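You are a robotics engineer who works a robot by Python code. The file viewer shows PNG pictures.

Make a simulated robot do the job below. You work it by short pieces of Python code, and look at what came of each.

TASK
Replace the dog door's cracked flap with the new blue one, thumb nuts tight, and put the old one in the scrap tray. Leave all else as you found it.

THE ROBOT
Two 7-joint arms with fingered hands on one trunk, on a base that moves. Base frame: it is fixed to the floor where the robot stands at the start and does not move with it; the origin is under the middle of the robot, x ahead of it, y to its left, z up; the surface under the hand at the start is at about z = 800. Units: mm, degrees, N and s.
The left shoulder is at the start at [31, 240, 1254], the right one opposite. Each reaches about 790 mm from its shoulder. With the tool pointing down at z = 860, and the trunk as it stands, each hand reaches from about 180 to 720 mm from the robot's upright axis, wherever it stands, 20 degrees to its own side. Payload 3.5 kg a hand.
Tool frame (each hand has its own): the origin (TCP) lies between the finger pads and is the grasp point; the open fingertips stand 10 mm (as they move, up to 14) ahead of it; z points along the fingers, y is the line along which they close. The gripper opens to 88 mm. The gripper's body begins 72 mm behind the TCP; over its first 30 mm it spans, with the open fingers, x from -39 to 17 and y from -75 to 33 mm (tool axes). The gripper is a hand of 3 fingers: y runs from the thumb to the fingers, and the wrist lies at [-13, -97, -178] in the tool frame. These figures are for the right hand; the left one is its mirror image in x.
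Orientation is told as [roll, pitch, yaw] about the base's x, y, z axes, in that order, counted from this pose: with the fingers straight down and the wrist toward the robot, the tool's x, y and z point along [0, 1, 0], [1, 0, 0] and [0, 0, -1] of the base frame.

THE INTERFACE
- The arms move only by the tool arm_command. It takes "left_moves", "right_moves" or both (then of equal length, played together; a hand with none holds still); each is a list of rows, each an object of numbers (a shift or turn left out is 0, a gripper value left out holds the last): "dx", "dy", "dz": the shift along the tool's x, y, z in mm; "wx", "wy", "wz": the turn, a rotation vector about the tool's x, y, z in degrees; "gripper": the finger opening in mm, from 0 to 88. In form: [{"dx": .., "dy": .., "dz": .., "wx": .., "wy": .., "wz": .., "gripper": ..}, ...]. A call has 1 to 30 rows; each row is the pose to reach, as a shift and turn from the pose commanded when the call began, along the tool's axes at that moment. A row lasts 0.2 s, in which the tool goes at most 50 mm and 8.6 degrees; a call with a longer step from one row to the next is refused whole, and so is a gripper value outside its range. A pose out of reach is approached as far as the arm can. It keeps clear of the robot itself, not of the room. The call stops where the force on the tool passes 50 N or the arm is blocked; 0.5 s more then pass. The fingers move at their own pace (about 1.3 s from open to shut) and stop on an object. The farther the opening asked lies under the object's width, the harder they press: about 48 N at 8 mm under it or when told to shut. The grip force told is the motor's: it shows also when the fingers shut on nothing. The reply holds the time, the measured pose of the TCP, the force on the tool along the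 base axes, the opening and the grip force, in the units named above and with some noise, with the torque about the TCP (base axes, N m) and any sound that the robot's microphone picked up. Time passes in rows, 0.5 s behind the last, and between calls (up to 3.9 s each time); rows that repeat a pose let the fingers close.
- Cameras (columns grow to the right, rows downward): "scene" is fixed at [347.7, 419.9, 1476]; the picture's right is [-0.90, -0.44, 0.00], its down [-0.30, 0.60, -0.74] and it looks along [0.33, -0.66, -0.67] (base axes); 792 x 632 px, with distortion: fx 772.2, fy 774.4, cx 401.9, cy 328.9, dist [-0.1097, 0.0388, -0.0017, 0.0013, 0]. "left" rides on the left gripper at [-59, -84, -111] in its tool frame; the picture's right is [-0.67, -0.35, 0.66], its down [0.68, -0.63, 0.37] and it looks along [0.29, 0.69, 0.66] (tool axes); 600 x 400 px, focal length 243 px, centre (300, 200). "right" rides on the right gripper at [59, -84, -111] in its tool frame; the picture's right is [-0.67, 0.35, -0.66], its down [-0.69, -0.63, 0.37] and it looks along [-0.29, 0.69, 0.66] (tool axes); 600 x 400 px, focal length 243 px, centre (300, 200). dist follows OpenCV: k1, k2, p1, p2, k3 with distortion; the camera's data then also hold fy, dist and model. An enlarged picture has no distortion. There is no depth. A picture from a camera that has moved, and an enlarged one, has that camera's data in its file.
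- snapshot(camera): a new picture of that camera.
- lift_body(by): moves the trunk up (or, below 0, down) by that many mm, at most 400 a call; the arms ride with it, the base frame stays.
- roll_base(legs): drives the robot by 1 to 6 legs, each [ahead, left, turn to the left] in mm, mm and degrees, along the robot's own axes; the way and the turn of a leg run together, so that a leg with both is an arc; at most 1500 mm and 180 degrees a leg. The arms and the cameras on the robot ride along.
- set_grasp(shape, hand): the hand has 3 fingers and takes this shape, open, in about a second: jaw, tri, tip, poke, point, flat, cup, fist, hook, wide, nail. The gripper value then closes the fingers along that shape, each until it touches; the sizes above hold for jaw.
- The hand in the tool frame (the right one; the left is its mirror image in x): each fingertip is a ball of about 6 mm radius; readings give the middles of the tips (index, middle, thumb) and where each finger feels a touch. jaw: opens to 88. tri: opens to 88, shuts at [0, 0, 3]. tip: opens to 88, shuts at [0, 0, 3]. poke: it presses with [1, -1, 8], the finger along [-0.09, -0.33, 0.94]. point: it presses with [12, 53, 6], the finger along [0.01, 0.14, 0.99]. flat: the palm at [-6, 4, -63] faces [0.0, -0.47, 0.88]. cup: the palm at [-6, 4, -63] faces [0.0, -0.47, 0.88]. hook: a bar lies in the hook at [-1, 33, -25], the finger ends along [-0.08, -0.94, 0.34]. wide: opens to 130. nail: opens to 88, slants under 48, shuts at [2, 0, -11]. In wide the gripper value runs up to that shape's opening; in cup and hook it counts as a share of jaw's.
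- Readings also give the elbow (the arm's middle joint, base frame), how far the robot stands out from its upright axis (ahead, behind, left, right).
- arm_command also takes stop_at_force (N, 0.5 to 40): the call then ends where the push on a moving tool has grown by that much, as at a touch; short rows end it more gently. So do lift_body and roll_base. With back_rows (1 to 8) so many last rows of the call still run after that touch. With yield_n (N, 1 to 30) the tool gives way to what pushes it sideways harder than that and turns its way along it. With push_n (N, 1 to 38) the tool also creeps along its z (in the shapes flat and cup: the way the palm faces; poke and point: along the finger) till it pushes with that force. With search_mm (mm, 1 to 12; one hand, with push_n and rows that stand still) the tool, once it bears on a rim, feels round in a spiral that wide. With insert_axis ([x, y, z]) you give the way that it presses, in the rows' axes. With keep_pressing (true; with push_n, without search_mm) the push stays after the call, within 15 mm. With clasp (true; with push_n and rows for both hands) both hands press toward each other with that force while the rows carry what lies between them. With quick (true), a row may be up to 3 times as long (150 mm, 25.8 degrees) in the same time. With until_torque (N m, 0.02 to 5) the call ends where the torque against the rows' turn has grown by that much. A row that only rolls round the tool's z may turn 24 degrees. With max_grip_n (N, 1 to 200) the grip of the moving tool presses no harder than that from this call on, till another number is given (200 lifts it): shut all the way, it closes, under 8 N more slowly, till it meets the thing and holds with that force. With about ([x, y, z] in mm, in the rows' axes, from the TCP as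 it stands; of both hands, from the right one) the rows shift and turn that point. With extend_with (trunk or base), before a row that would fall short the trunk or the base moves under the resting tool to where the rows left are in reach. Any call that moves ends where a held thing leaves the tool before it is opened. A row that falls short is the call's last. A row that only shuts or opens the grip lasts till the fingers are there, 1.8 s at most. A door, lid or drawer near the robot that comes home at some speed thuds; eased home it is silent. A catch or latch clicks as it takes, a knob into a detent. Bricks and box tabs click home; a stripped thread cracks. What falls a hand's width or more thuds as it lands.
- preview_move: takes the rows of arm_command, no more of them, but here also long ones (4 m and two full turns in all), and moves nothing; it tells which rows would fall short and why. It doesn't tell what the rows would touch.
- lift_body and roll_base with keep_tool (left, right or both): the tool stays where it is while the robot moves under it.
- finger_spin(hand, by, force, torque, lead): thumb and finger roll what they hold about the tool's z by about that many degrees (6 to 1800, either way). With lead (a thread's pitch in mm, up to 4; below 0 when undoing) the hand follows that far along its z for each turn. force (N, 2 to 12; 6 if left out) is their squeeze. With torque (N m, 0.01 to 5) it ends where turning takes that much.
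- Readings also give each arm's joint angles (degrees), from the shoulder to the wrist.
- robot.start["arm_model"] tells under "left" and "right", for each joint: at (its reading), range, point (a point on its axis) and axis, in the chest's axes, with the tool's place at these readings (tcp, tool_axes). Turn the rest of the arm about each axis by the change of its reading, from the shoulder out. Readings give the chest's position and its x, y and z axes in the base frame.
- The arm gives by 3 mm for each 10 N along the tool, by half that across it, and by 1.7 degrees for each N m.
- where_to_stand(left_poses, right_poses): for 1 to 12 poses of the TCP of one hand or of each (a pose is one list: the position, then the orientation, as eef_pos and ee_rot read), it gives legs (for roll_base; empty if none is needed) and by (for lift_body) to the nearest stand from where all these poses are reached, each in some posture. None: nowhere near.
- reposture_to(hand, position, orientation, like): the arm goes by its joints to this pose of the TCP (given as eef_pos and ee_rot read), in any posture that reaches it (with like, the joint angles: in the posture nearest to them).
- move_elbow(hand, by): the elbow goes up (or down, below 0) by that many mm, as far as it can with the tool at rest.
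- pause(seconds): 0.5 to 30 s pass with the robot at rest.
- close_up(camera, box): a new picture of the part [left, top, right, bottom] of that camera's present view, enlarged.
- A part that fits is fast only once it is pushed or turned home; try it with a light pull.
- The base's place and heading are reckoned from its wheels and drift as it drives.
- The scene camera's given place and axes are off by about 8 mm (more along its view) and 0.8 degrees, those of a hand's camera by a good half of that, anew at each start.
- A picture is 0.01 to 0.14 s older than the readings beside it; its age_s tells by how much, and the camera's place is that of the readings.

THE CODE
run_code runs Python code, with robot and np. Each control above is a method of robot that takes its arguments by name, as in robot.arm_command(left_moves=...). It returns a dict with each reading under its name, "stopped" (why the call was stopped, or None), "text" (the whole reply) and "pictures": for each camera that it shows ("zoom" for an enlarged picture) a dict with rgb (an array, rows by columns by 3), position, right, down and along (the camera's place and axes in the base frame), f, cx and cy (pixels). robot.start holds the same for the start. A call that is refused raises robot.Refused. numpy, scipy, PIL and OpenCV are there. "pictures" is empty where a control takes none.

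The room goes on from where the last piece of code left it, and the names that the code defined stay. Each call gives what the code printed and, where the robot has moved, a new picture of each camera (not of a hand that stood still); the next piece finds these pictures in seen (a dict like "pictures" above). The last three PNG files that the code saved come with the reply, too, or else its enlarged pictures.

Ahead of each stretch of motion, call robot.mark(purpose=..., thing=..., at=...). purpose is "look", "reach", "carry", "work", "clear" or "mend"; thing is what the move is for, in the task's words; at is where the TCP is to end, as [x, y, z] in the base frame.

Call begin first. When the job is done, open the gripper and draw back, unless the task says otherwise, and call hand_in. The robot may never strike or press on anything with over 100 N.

Request:
begin()

```text
The code runs in /workdir/runs/start0.
time_s: 0.0
left_eef_pos: [448.5, 131.5, 1009.8]
left_ee_rot: [0.1, 0.1, 0.0]
left_ft_force: [0.1, 0.9, -0.1]
left_wrist_torque: [-0.01, 0.03, -0.02]
left_opening: 87.7
left_gripper_force: 0.0
left_shape: jaw
left_fingertips: [[-4.7, 49.4, 2.7], [8.6, 50.0, 2.8], [-0.8, -50.3, 1.5]]
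left_joint angles: [23.5, -7.1, -7.1, 121.4, 36.6, -133.3, 56.8]
left_elbow: [153.6, 187.0, 981.4]
right_eef_pos: [453.9, -329.5, 1020.9]
right_ee_rot: [0.1, 0.0, 0.0]
right_ft_force: [-0.9, -0.7, -0.3]
right_wrist_torque: [-0.02, 0.0, -0.01]
right_opening: 87.4
right_gripper_force: 0.1
right_shape: jaw
right_fingertips: [[4.4, 48.5, 2.7], [-8.3, 50.5, 2.8], [0.0, -49.7, 0.5]]
right_joint angles: [53.1, 88.5, -62.7, 121.8, 69.2, -61.5, 78.9]
right_elbow: [145.5, -521.2, 1278.5]
trunk travel left (down, up): [-328.0, 126.0]
robot x, y, heading: [2.0, -1.1, 0.1]
stands out: [517.0, 230.0, 304.0, 594.0]
chest position: [-14.2, -2.5, 1252.4]
chest axes: [[0.999, 0.0001, -0.0456], [0.0, 1.0, 0.0013], [0.0456, -0.0013, 0.999]]
at 0 s; pictures: scene, right, left
```

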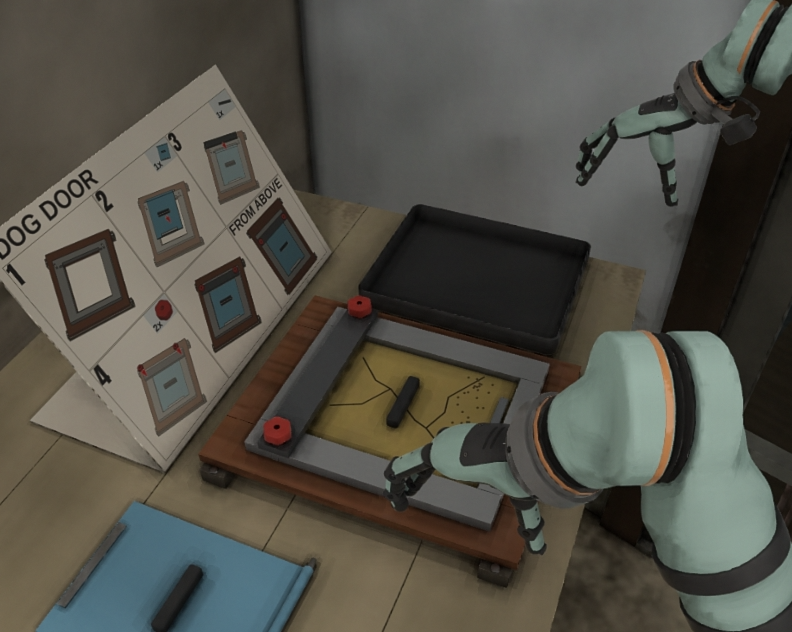

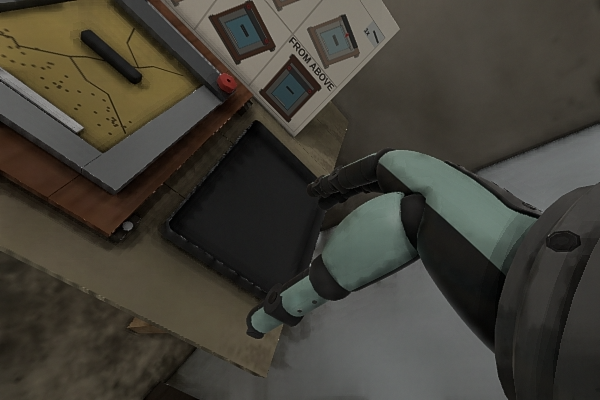

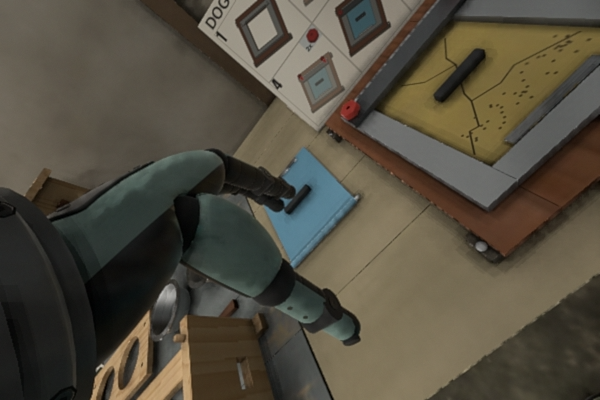

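```python
from PIL import Image
import json
print({k:(v if k!='pictures' else None) for k,v in robot.start.items() if k not in ('text',)})
for c,p in robot.start['pictures'].items():
    print(c,{k:v for k,v in p.items() if k!='rgb'})
def save(p,name):
    Image.fromarray(np.asarray(p['rgb']).astype('uint8')).save(name)
r=robot.close_up(camera='scene',box=[0,60,340,400]); save(r['pictures']['zoom'],'a.png'); print({k:v for k,v in r['pictures']['zoom'].items() if k!='rgb'}, r['pictures']['zoom']['rgb'].shape)
r=robot.close_up(camera='scene',box=[190,270,600,600]); save(r['pictures']['zoom'],'b.png')
r=robot.close_up(camera='scene',box=[20,450,340,632]); save(r['pictures']['zoom'],'c.png')
```

```text
{'stopped': None, 'time_s': 0.0, 'left_eef_pos': [448.5, 131.5, 1009.8], 'left_ee_rot': [0.1, 0.1, 0.0], 'left_ft_force': [0.1, 0.9, -0.1], 'left_wrist_torque': [-0.01, 0.03, -0.02], 'left_opening': 87.7, 'left_gripper_force': 0.0, 'left_shape': 'jaw', 'left_fingertips': [[-4.7, 49.4, 2.7], [8.6, 50.0, 2.8], [-0.8, -50.3, 1.5]], 'left_joint angles': [23.5, -7.1, -7.1, 121.4, 36.6, -133.3, 56.8], 'left_elbow': [153.6, 187.0, 981.4], 'right_eef_pos': [453.9, -329.5, 1020.9], 'right_ee_rot': [0.1, 0.0, 0.0], 'right_ft_force': [-0.9, -0.7, -0.3], 'right_wrist_torque': [-0.02, 0.0, -0.01], 'right_opening': 87.4, 'right_gripper_force': 0.1, 'right_shape': 'jaw', 'right_fingertips': [[4.4, 48.5, 2.7], [-8.3, 50.5, 2.8], [0.0, -49.7, 0.5]], 'right_joint angles': [53.1, 88.5, -62.7, 121.8, 69.2, -61.5, 78.9], 'right_elbow': [145.5, -521.2, 1278.5], 'trunk travel left (down, up)': [-328.0, 126.0], 'robot x, y, heading': [2.0, -1.1, 0.1], 'stands out': [517.0, 230.0, 304.0, 594.0], 'chest position': [-14.2, -2.5, 1252.4], 'chest axes': [[0.999, 0.0001, -0.0456], [0.0, 1.0, 0.0013], [0.0456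, -0.0013, 0.999]], 'pictures': None, 'arm_model': {'left': {'at': [23.52, -7.09, -7.1, 121.38, 36.63, -133.26, 56.79], 'range': [[-66.0, 170.0], [-23.0, 147.0], [-147.0, 147.0], [2.0, 144.0], [-164.0, 164.0], [-164.0, 164.0], [-172.0, 172.0]], 'point': [[37.6, 174.6, 0.9], [45.6, 241.5, 2.4], [78.6, 228.2, -80.6], [181.3, 190.4, -263.1], [255.7, 171.6, -205.5], [366.2, 146.9, -47.5], [401.3, 146.9, -89.9]], 'axis': [[0.0005, -0.9557, -0.2943], [0.9162, -0.1175, 0.3831], [-0.3654, 0.1471, 0.9191], [-0.2764, -0.9601, 0.0437], [-0.5686, 0.1267, -0.8128], [-0.8768, -0.4749, -0.0761], [-0.6376, 0.0004, 0.7704]], 'slides': [False, False, False, False, False, False, False], 'tcp': [471.1, 134.1, -220.7], 'tool_axes': [[-0.0007, 1.0, -0.0011], [0.999, 0.0007, 0.0455], [0.0455, -0.0011, -0.999]]}, 'right': {'at': [53.11, 88.5, -62.65, 121.8, 69.24, -61.53, 78.92], 'range': [[-66.0, 170.0], [-23.0, 147.0], [-147.0, 147.0], [2.0, 144.0], [-164.0, 164.0], [-164.0, 164.0], [-172.0, 172.0]], 'point': [[37.6, -171.4, 1.3], [53.5, -236.4, 9.1], [76.7, -323.3, 17.9], [158.0, -519.4, 32.4], [240.2, -475.1, 10.1], [370.8, -338.5, -35.3], [405.9, -338.5, -77.6]], 'axis': [[-0.0006, -0.955, 0.2967], [-0.5989, -0.2373, -0.7649], [0.256, -0.9617, 0.0979], [0.1833, 0.1478, 0.9719], [0.6717, 0.703, -0.2336], [0.9734, -0.1662, 0.1575], [0.6382, -0.0013, -0.7699]], 'slides': [False, False, False, False, False, False, False], 'tcp': [475.8, -326.1, -208.4], 'tool_axes': [[0.0001, 1.0, -0.0016], [0.9989, 0.0, 0.0464], [0.0464, -0.0016, -0.9989]]}}}
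scene {'position': array([ 347.7,  419.9, 1476. ]), 'right': array([-0.8973, -0.4415,  0.    ]), 'down': array([-0.2973,  0.6042, -0.7393]), 'along': array([ 0.3264, -0.6634, -0.6733]), 'f': 772.2, 'cx': 401.9, 'cy': 328.9, 'fy': 774.4, 'dist': array([-0.1097,  0.0388, -0.0017,  0.0013,  0.    ]), 'model': 'radial', 'age_s': 0.092}
right {'position': array([ 369.9, -269.1, 1132. ]), 'right': array([ 0.3494, -0.6705,  0.6545]), 'down': array([-0.6293, -0.6855, -0.3663]), 'along': array([ 0.6942, -0.2838, -0.6615]), 'f': 243.1, 'cx': 300.0, 'cy': 200.0, 'age_s': 0.025}
left {'position': array([ 364.9,   73. , 1120.5]), 'right': array([-0.3495, -0.6685, -0.6566]), 'down': array([-0.6298,  0.6864, -0.3637]), 'along': array([ 0.6938,  0.2864, -0.6609]), 'f': 243.1, 'cx': 300.0, 'cy': 200.0, 'age_s': 0.02}
{'position': array([ 347.7,  419.9, 1476. ]), 'right': array([-0.8973, -0.4415,  0.    ]), 'down': array([-0.2973,  0.6042, -0.7393]), 'along': array([ 0.3264, -0.6634, -0.6733]), 'f': 1386.2, 'cx': 770.9, 'cy': 500.1, 'age_s': 0.092} (632, 792, 3)
at 0 s; pictures: a.png, b.png, c.png
```

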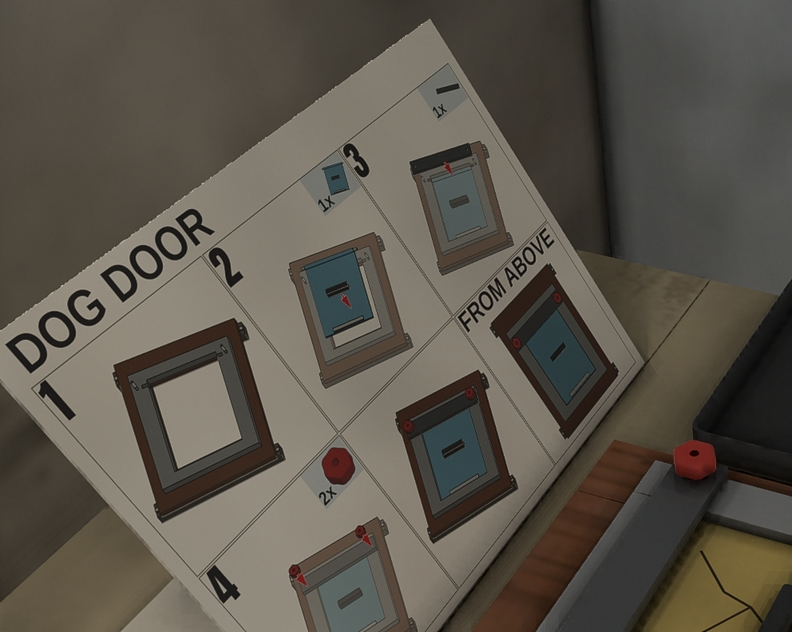

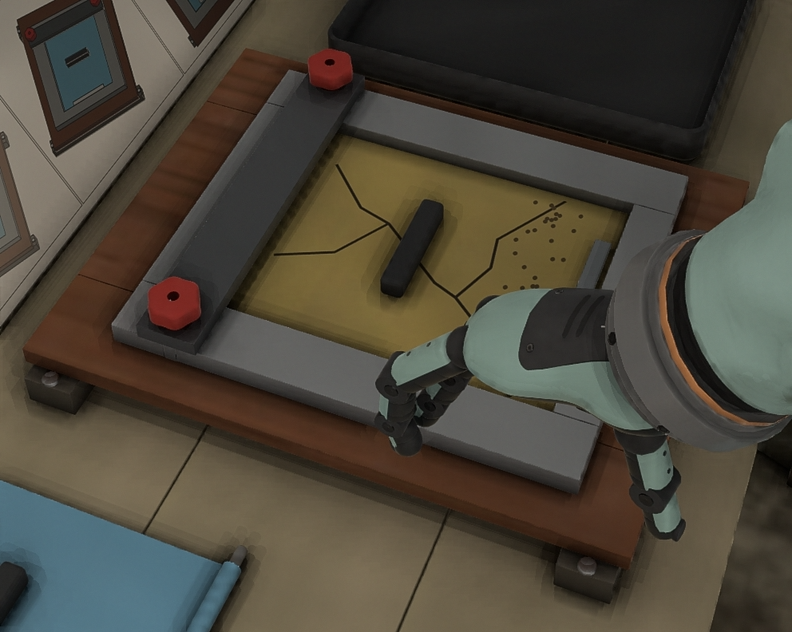

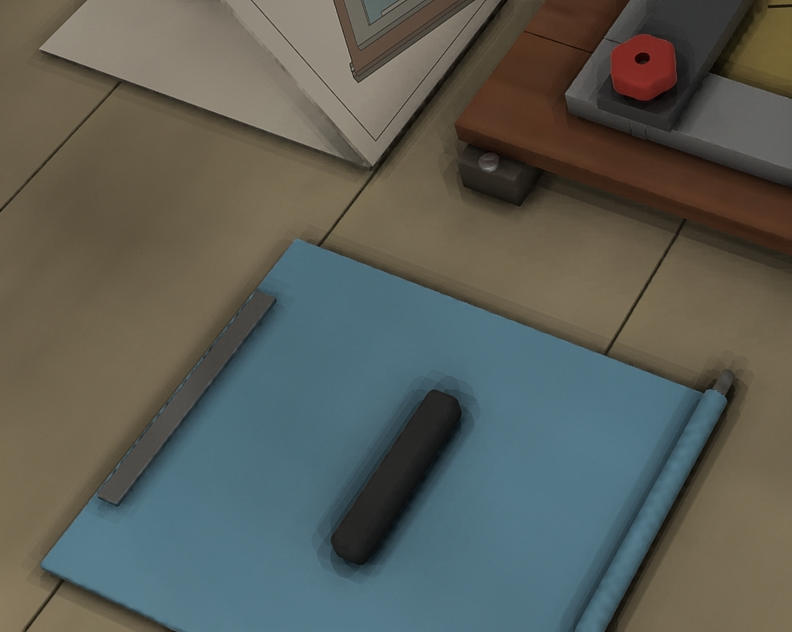

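```python
r=robot.close_up(camera='scene',box=[20,200,160,350]); save(r['pictures']['zoom'],'a.png')
r=robot.close_up(camera='scene',box=[110,130,260,270]); save(r['pictures']['zoom'],'b.png')
r=robot.close_up(camera='scene',box=[110,290,240,440]); save(r['pictures']['zoom'],'c.png')
```

```text
at 0 s; pictures: a.png, b.png, c.png
```

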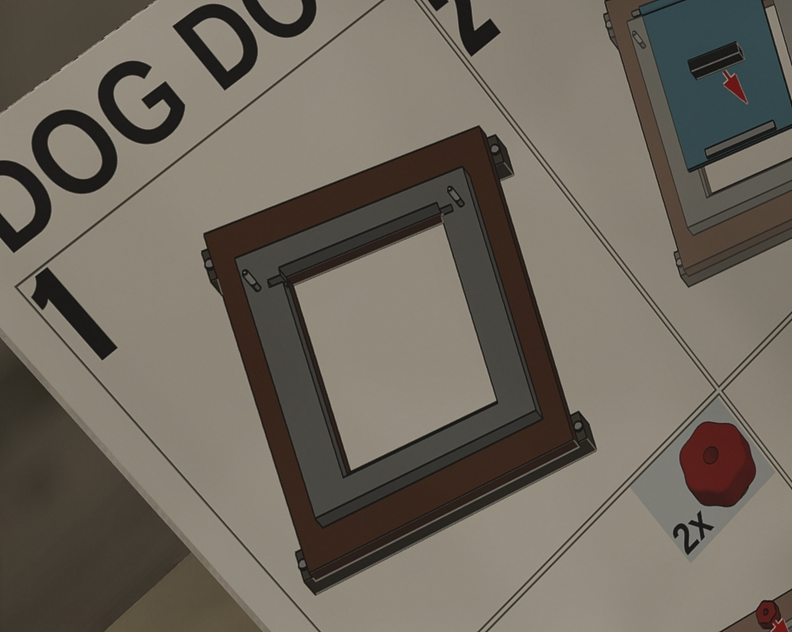

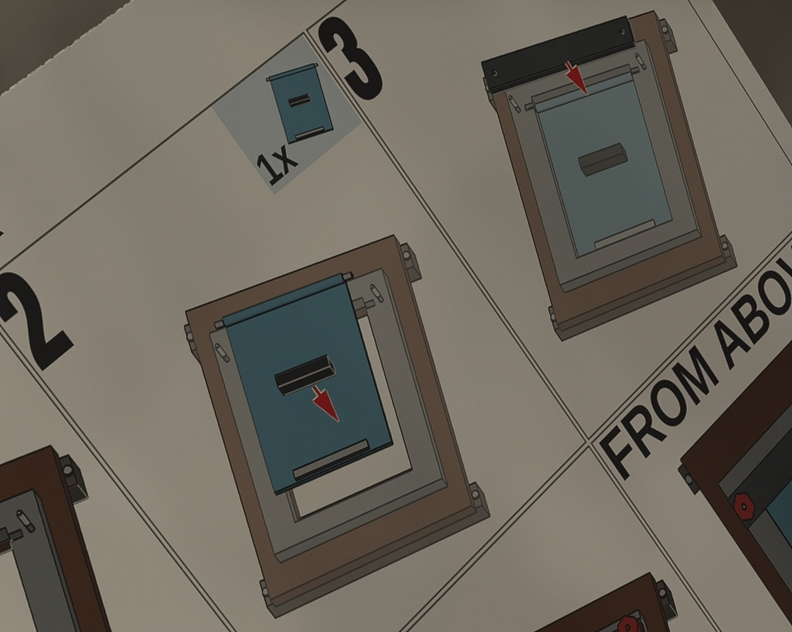

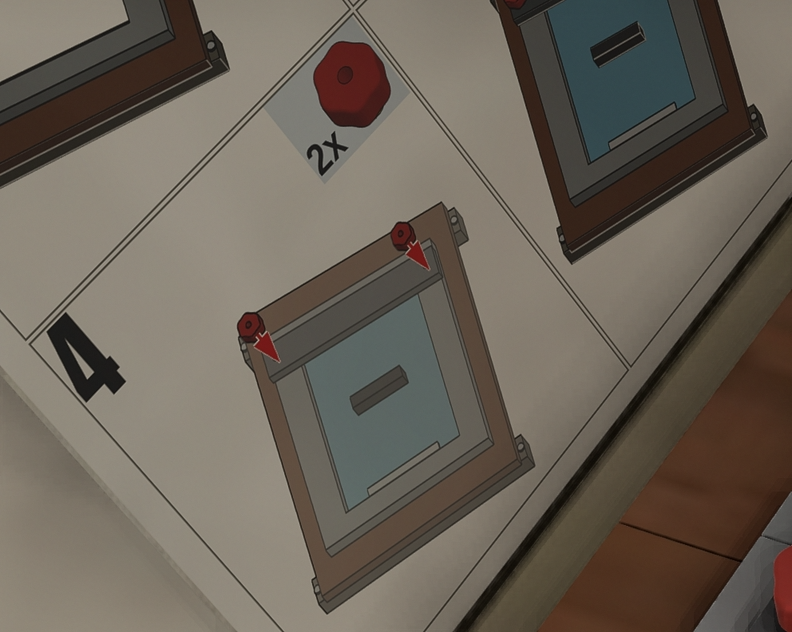

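```python
r=robot.close_up(camera='left',box=[300,0,600,270]); save(r['pictures']['zoom'],'a.png')
r=robot.close_up(camera='right',box=[0,0,330,260]); save(r['pictures']['zoom'],'b.png')
r=robot.close_up(camera='scene',box=[180,170,330,360]); save(r['pictures']['zoom'],'c.png')
```

```text
at 0 s; pictures: a.png, b.png, c.png
```

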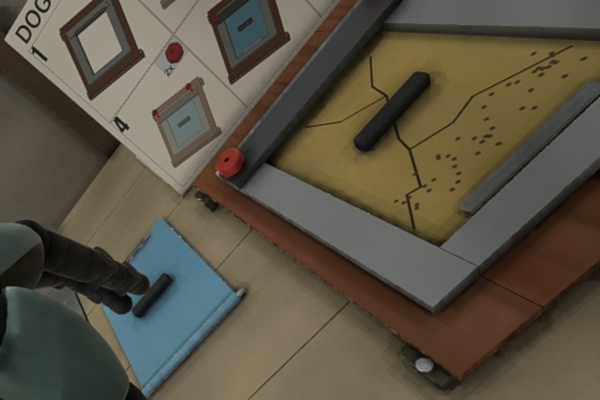

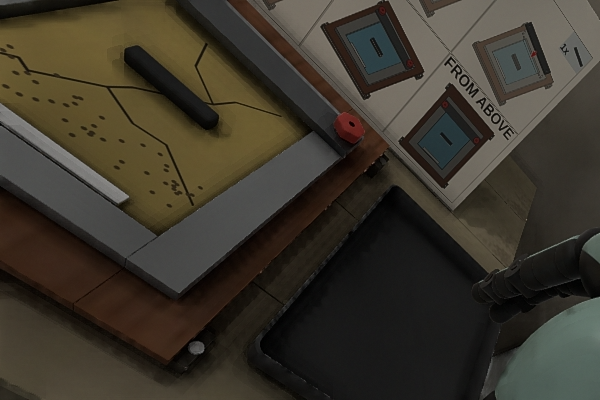

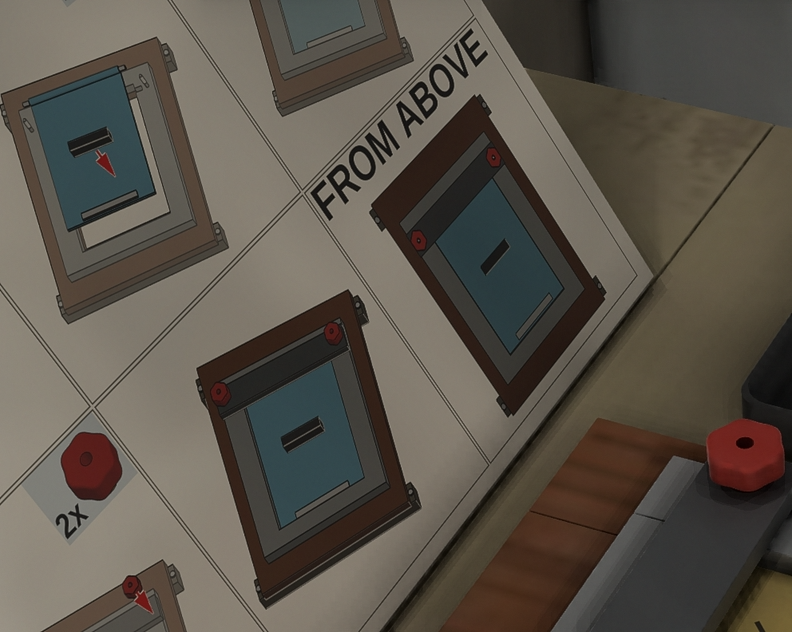

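```python
import cv2
from PIL import ImageDraw
from scipy.spatial.transform import Rotation as Rot
from scipy.optimize import least_squares
np.set_printoptions(precision=2,suppress=True,linewidth=150)
def ray(p,u,v):
    if 'dist' in p and p.get('dist') is not None:
        K=np.array([[p['f'],0,p['cx']],[0,p.get('fy',p['f']),p['cy']],[0,0,1]])
        x,y=cv2.undistortPoints(np.array([[[u,v]]],float),K,np.array(p['dist'],float))[0,0]
    else:
        x=(u-p['cx'])/p['f']; y=(v-p['cy'])/p['f']
    d=np.array(p['along'])+x*np.array(p['right'])+y*np.array(p['down'])
    return np.array(p['position'],float),d/np.linalg.norm(d)
def onz(p,u,v,z):
    o,d=ray(p,u,v); return o+d*(z-o[2])/d[2]
def tri(*obs):
    A=np.zeros((3,3));b=np.zeros(3);rs=[]
    for p,u,v in obs:
        o,d=ray(p,u,v);M=np.eye(3)-np.outer(d,d);A+=M;b+=M@o;rs.append((o,M))
    X=np.linalg.solve(A,b)
    return X,[round(float(np.linalg.norm(M@(X-o))),1) for o,M in rs]
def proj(p,X):
    X=np.atleast_2d(np.array(X,float))-np.array(p['position'])
    z=X@np.array(p['along']);x=X@np.array(p['right'])/z;y=X@np.array(p['down'])/z
    if p.get('dist') is not None:
        k1,k2,p1,p2,k3=p['dist'];r2=x*x+y*y;f=1+k1*r2+k2*r2*r2+k3*r2**3
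        x,y=x*f+2*p1*x*y+p2*(r2+2*x*x),y*f+p1*(r2+2*y*y)+2*p2*x*y
    return np.stack([p['cx']+p['f']*x,p['cy']+p.get('fy',p['f'])*y],-1).squeeze()
def zoom(cam,box):
    return robot.close_up(camera=cam,box=[int(b) for b in box])['pictures']['zoom']
def show(p,name,gain=1.0,grid=True,scale=1,pts=None):
    a=np.clip((np.asarray(p['rgb']).astype(float)/255)**(1/gain)*255,0,255).astype('uint8')
    im=Image.fromarray(a)
    if scale!=1: im=im.resize((im.width*scale,im.height*scale),Image.BICUBIC)
    d=ImageDraw.Draw(im)
    if grid:
        for x in range(0,a.shape[1],50):
            d.line([(x*scale,0),(x*scale,6)],fill=(255,255,0)); 
            if x%100==0:d.text((x*scale+2,6),str(x),fill=(255,255,0))
        for y in range(0,a.shape[0],50):
            d.line([(0,y*scale),(6,y*scale)],fill=(255,255,0))
            if y%100==0:d.text((8,y*scale),str(y),fill=(255,255,0))
    if pts is not None:
        for u,v in np.atleast_2d(pts):
            u=(u+.5)*scale-.5;v=(v+.5)*scale-.5
            d.line([(u-4,v),(u+4,v)],fill=(0,255,0));d.line([(u,v-4),(u,v+4)],fill=(0,255,0))
    im.save(name)
S0=robot.start['pictures']
zs=zoom('scene',[190,270,600,600]); zl=zoom('left',[300,0,600,270]); zr=zoom('right',[0,0,330,260])
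show(zs,'a.png',1.4,scale=2);show(zl,'b.png',1.4,scale=2);show(zr,'c.png',1.6,scale=2)
print('nutL',tri((zs,173,296),(zl,229,160)))
print('nutR',tri((zs,330,62),(zr,352,124)))
print('frame near-left top',tri((zs,580,482),(zl,434,310)))
print('frame near-right top',tri((zs,688,175),(zr,177,295)))
print('bolt near-left',tri((zs,587,566),(zl,424,365)))
print('crack junction',tri((zs,457,297),(zl,411,148),(zr,22,70)))
print('crack end',tri((zs,565,202),(zl,570,46),(zr,192,205)))
print('crack end2',tri((zs,337,165),(zl,371,57),(zr,282,116)))
print('crack end3',tri((zs,275,254),(zl,307,127),(zr,207,43)))
```

```text
nutL (array([677.62,  30.31, 886.8 ]), [5.1, 5.1])
nutR (array([ 697.75, -178.61,  887.36]), [0.3, 0.3])
frame near-left top (array([448.04,  30.64, 876.96]), [0.8, 0.8])
frame near-right top (array([ 473.6 , -209.96,  860.86]), [2.5, 2.5])
bolt near-left (array([433.65,  55.25, 851.34]), [0.4, 0.4])
crack junction (array([543.23, -52.07, 863.09]), [11.4, 6.7, 17.2])
crack end (array([ 536.53, -161.08,  847.3 ]), [6.7, 7.1, 3.1])
crack end2 (array([ 672.04, -127.56,  848.1 ]), [6.0, 7.8, 3.3])
crack end3 (array([668.55, -47.59, 848.26]), [5.3, 7.3, 3.3])
at 0 s; pictures: a.png, b.png, c.png
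```

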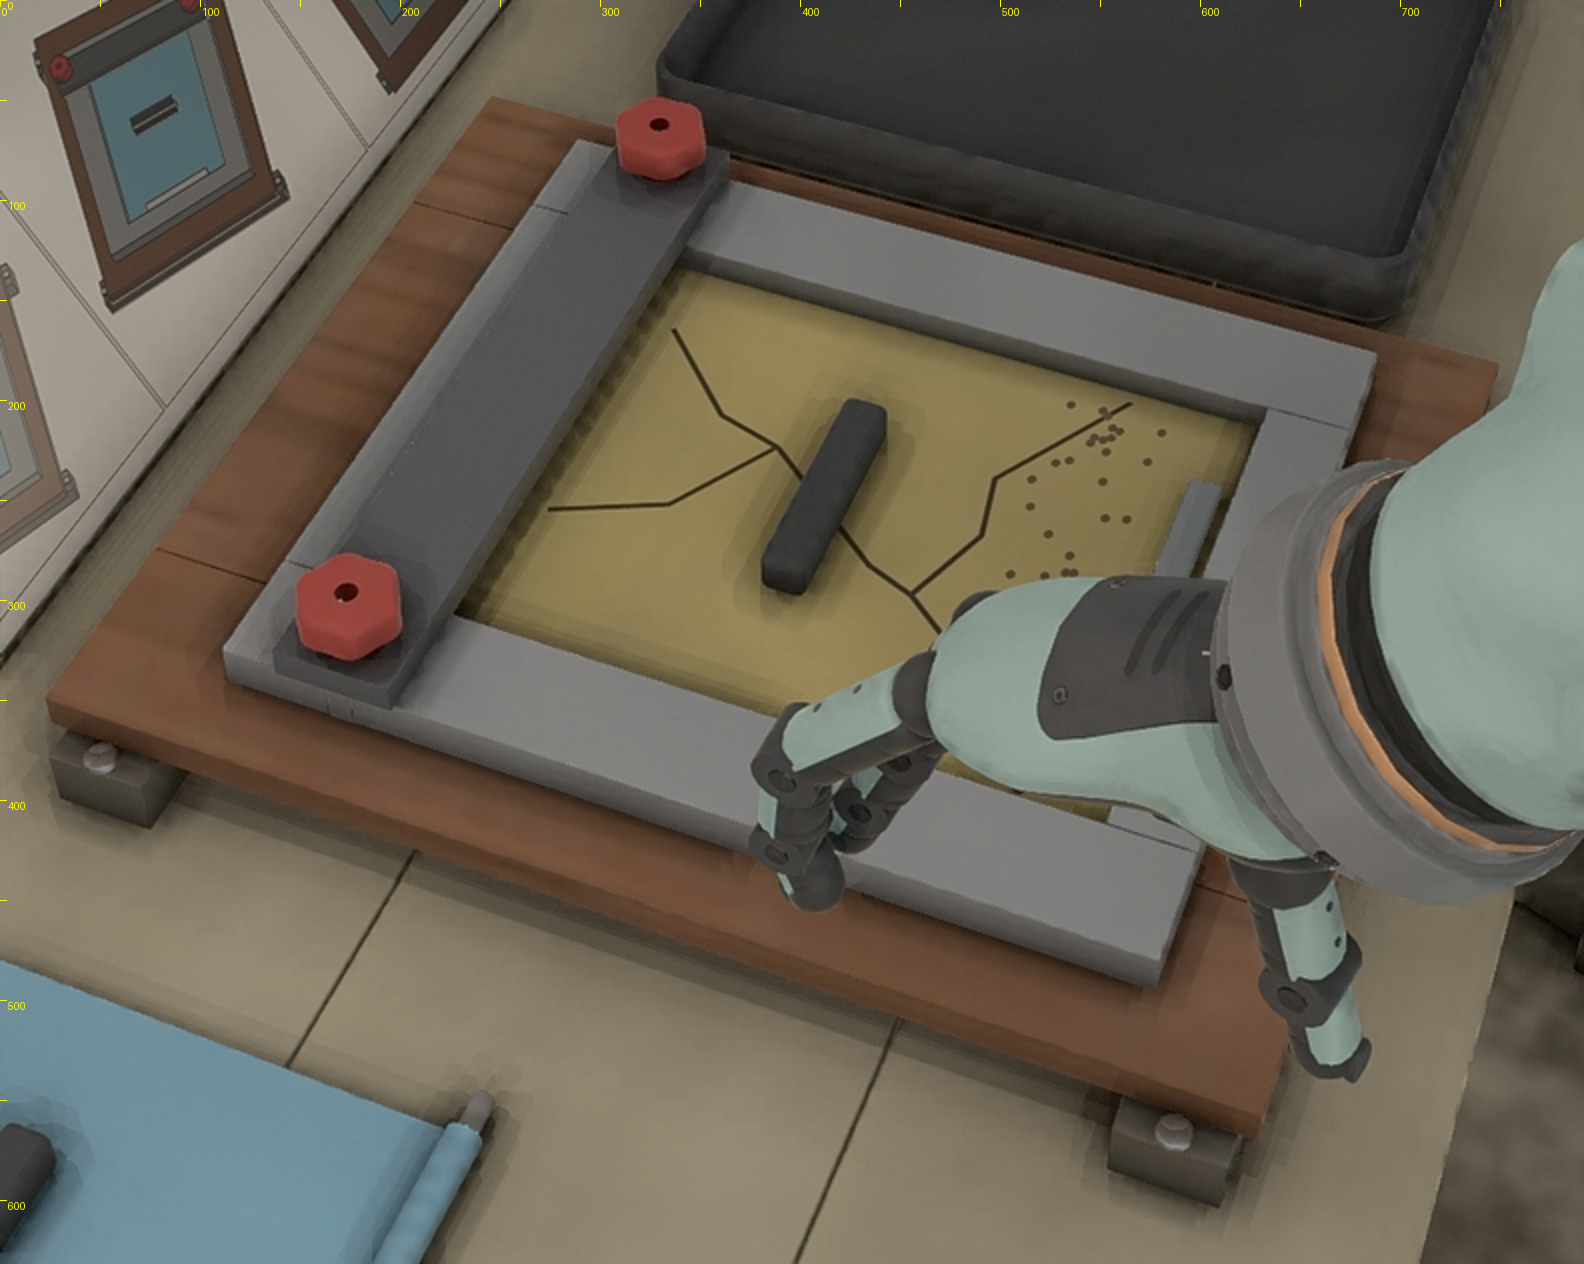

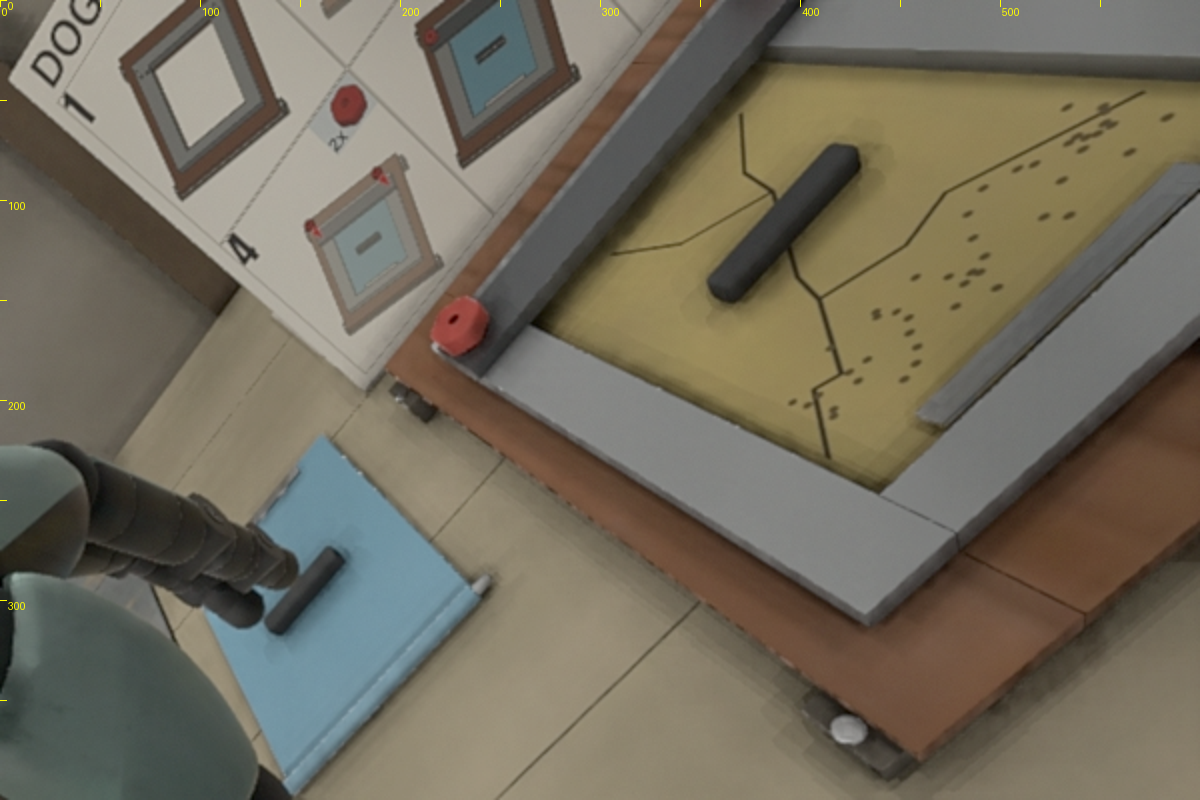

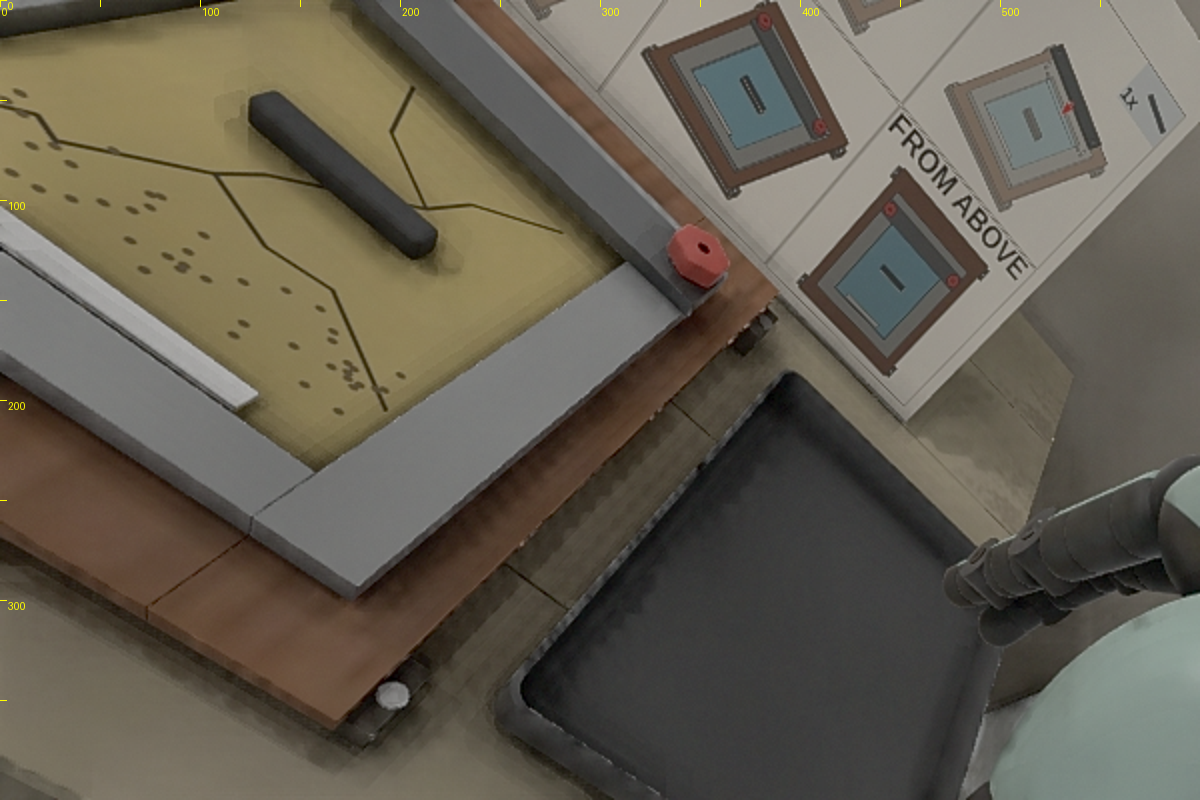

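```python
def h2(u,v): return ((u+.5)/2-.5,(v+.5)/2-.5)
zs['cam']='scene';zl['cam']='left';zr['cam']='right'
OBS=[]
def add(name,p,uv,s=2,w=1.0):
    OBS.append((name,p,((uv[0]+.5)/s-.5,(uv[1]+.5)/s-.5),w))
T={'nutL':[(346,592),(453,320),None],'nutR':[(659,124),None,(703,248)],
'cA':[(674,329),(741,114),(562,232)],'cB':[(549,509),(612,254),(413,87)],'bA':[(722,414),(745,173),(471,205)],'bB':[(669,504),(681,243),(392,131)],
'jf':[(778,447),(773,193),(427,208)],'jn':[(912,594),(820,297),(217,175)],'b1':[(982,536),(906,245),(265,246)],'b2':[(995,479),(946,192),(333,290)],
'cE':[(1131,403),(1144,92),(385,410)],'d1':[(1161,433),(1167,117),(338,411)],'d2':[(1071,405),(1067,107),(401,375)],'d3':[(1147,462),(1130,152),(305,384)],
'fNL':[(1161,960),(867,613),None],'fNR':[(1376,353),None,(358,586)],'sRi':[(1268,408),None,(316,470)],'sRo':[(1347,427),None,(252,517)],
'sLi':[(1110,822),(882,494),None],'sLo':[(1200,850),(955,532),None],'boltNL':[(1174,1132),(848,729),None],'bluepin':[(484,1094),(487,578),None],
'boardFL':[(47,700),(387,369),None],'boardFR':[(492,97),None,(778,290)],'boardNR':[(1497,365),None,(337,722)],'boardNL':[(1260,1114),(918,755),None],
'magR':[(1192,480),(1177,163),(257,396)]}
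for n,l in T.items():
    for p,uv in zip((zs,zl,zr),l):
        if uv: add(n,p,uv)
CAL={c:np.zeros(6) for c in ('scene','left','right')}
def corr(p,cal=None,cam=None):
    cam=cam or p['cam']; c=(cal or CAL)[cam]
    M=np.array([p['right'],p['down'],p['along']],float).T
    U,_,Vt=np.linalg.svd(M);M=U@Vt
    q=dict(p); q['position']=np.array(p['position'])+M@c[:3]
    M2=M@Rot.from_rotvec(np.radians(c[3:])).as_matrix()
    q['right'],q['down'],q['along']=M2.T
    return q
KNOWN={}
def bundle(extra=None,verbose=True):
    global CAL,PT
    names=sorted({o[0] for o in OBS})
    X0=[]
    for n in names:
        ob=[(corr(o[1]),*o[2]) for o in OBS if o[0]==n]
        X0.append(KNOWN[n][0] if n in KNOWN else (tri(*ob)[0] if len(ob)>1 else onz(*ob[0],860)))
    cams=['scene','left','right']
    sig={'scene':[5,5,8,.5,.5,.5],'left':[3,3,3,.35,.35,.35],'right':[3,3,3,.35,.35,.35]}
    def f(x,rep=False):
        cal={c:x[6*i:6*i+6] for i,c in enumerate(cams)}
        P={n:x[18+3*i:21+3*i] for i,n in enumerate(names)}
        r=[];cache={}
        for n,p,uv,w in OBS:
            if id(p) not in cache: cache[id(p)]=corr(p,cal)
            e=(proj(cache[id(p)],P[n])-uv)*w
            if rep and np.linalg.norm(e)>2: print('  res',n,p['cam'],e/w)
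            r+=list(e)
        for c in cams: r+=list(cal[c]/sig[c])
        for n,(X,s) in KNOWN.items():
            if n in P: r+=list((P[n]-X)/s)
        if extra: r+=list(extra(P))
        return np.array(r)
    x0=np.r_[np.concatenate([CAL[c] for c in cams]),np.ravel(X0)]
    s=least_squares(f,x0,loss='soft_l1',f_scale=2)
    CAL={c:s.x[6*i:6*i+6] for i,c in enumerate(cams)}
    PT={n:s.x[18+3*i:21+3*i] for i,n in enumerate(names)}
    if verbose:
        f(s.x,True);print(CAL, 'cost',s.cost)
def level(P):
    r=[]
    for grp,s in ((['fNL','fNR','sRi','sRo','sLi','sLo'],.5),(['nutL','nutR'],.5),(['boardFL','boardFR','boardNR','boardNL'],.7)):
        z=np.array([P[n][2] for n in grp]); r+=list((z-z.mean())/s)
    return r
bundle(level)
for n,X in PT.items(): print(n,X)
```

```text
{'scene': array([-8.59,  2.35, -2.34, -0.29, -0.22, -0.47]), 'left': array([ 2.33, -2.01, -1.38,  0.1 , -0.4 , -0.19]), 'right': array([-1.25, -0.24, -1.47, -0.14,  0.04,  0.06])} cost 11.683616899652865
b1 [559.88 -91.53 842.38]
b2 [ 565.59 -113.66  842.21]
bA [ 649.22 -100.11  842.47]
bB [646.25 -61.53 842.62]
bluepin [605.07 112.24 811.86]
boardFL [767.51  73.82 835.28]
boardFR [ 792.49 -201.33  835.82]
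boardNL [423.93  42.92 835.68]
boardNR [ 448.56 -233.01  835.45]
boltNL [442.8   50.59 825.28]
cA [ 679.48 -125.19  842.73]
cB [676.34 -44.16 842.33]
cE [ 541.29 -159.68  842.71]
d1 [ 528.67 -152.65  842.48]
d2 [ 557.34 -151.16  842.5 ]
d3 [ 528.09 -139.93  842.38]
fNL [459.75  22.36 850.52]
fNR [ 480.81 -206.2   850.41]
jf [628.34 -95.83 842.34]
jn [568.91 -63.15 842.1 ]
magR [ 513.01 -137.63  844.08]
nutL [692.11  31.64 876.85]
nutR [ 710.38 -173.86  876.84]
sLi [486.98 -10.18 850.57]
sLo [463.07 -11.9  850.74]
sRi [ 502.15 -169.26  850.53]
sRo [ 477.86 -172.16  850.53]
at 0 s; pictures: none, as the robot has not moved
```

```python
def ortho(p,z,xr,yr,name=None,res=2.0,gain=1.4,step=50,raw=False):
    q=p if raw else corr(p)
    xs=np.arange(xr[1],xr[0],-1/res);ys=np.arange(yr[1],yr[0],-1/res)
    X,Y=np.meshgrid(xs,ys,indexing='ij')
    uv=proj(q,np.stack([X.ravel(),Y.ravel(),np.full(X.size,z)],1)).reshape(*X.shape,2).astype('float32')
    a=cv2.remap(np.asarray(p['rgb']).astype('uint8'),uv[...,0],uv[...,1],cv2.INTER_CUBIC)
    a=((a/255.)**(1/gain)*255).astype('uint8')
    im=Image.fromarray(a);d=ImageDraw.Draw(im,'RGBA')
    for x in range(int(np.ceil(xr[0]/step)*step),int(xr[1]),step):
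        r=(xr[1]-x)*res;d.line([(0,r),(im.width,r)],fill=(0,255,0,60));d.text((2,r),str(x),fill=(255,255,0))
    for y in range(int(np.ceil(yr[0]/step)*step),int(yr[1]),step):
        c=(yr[1]-y)*res;d.line([(c,0),(c,im.height)],fill=(0,255,0,60));d.text((c,2),str(y),fill=(255,255,0))
    if name: im.save(name)
    return im
for c in S0: S0[c]['cam']=c
def zoom(cam,box):
    p=robot.close_up(camera=cam,box=[int(b) for b in box])['pictures']['zoom'];p['cam']=cam;return p
ortho(S0['scene'],806,(350,1050),(-550,400),'a.png',res=1.4)
zn=zoom('scene',[225,385,345,480]);show(zn,'b.png',1.5,scale=2)
zn2=zoom('scene',[300,270,420,365]);show(zn2,'c.png',1.5,scale=2)
```

```text
at 0 s; pictures: a.png, b.png, c.png
```

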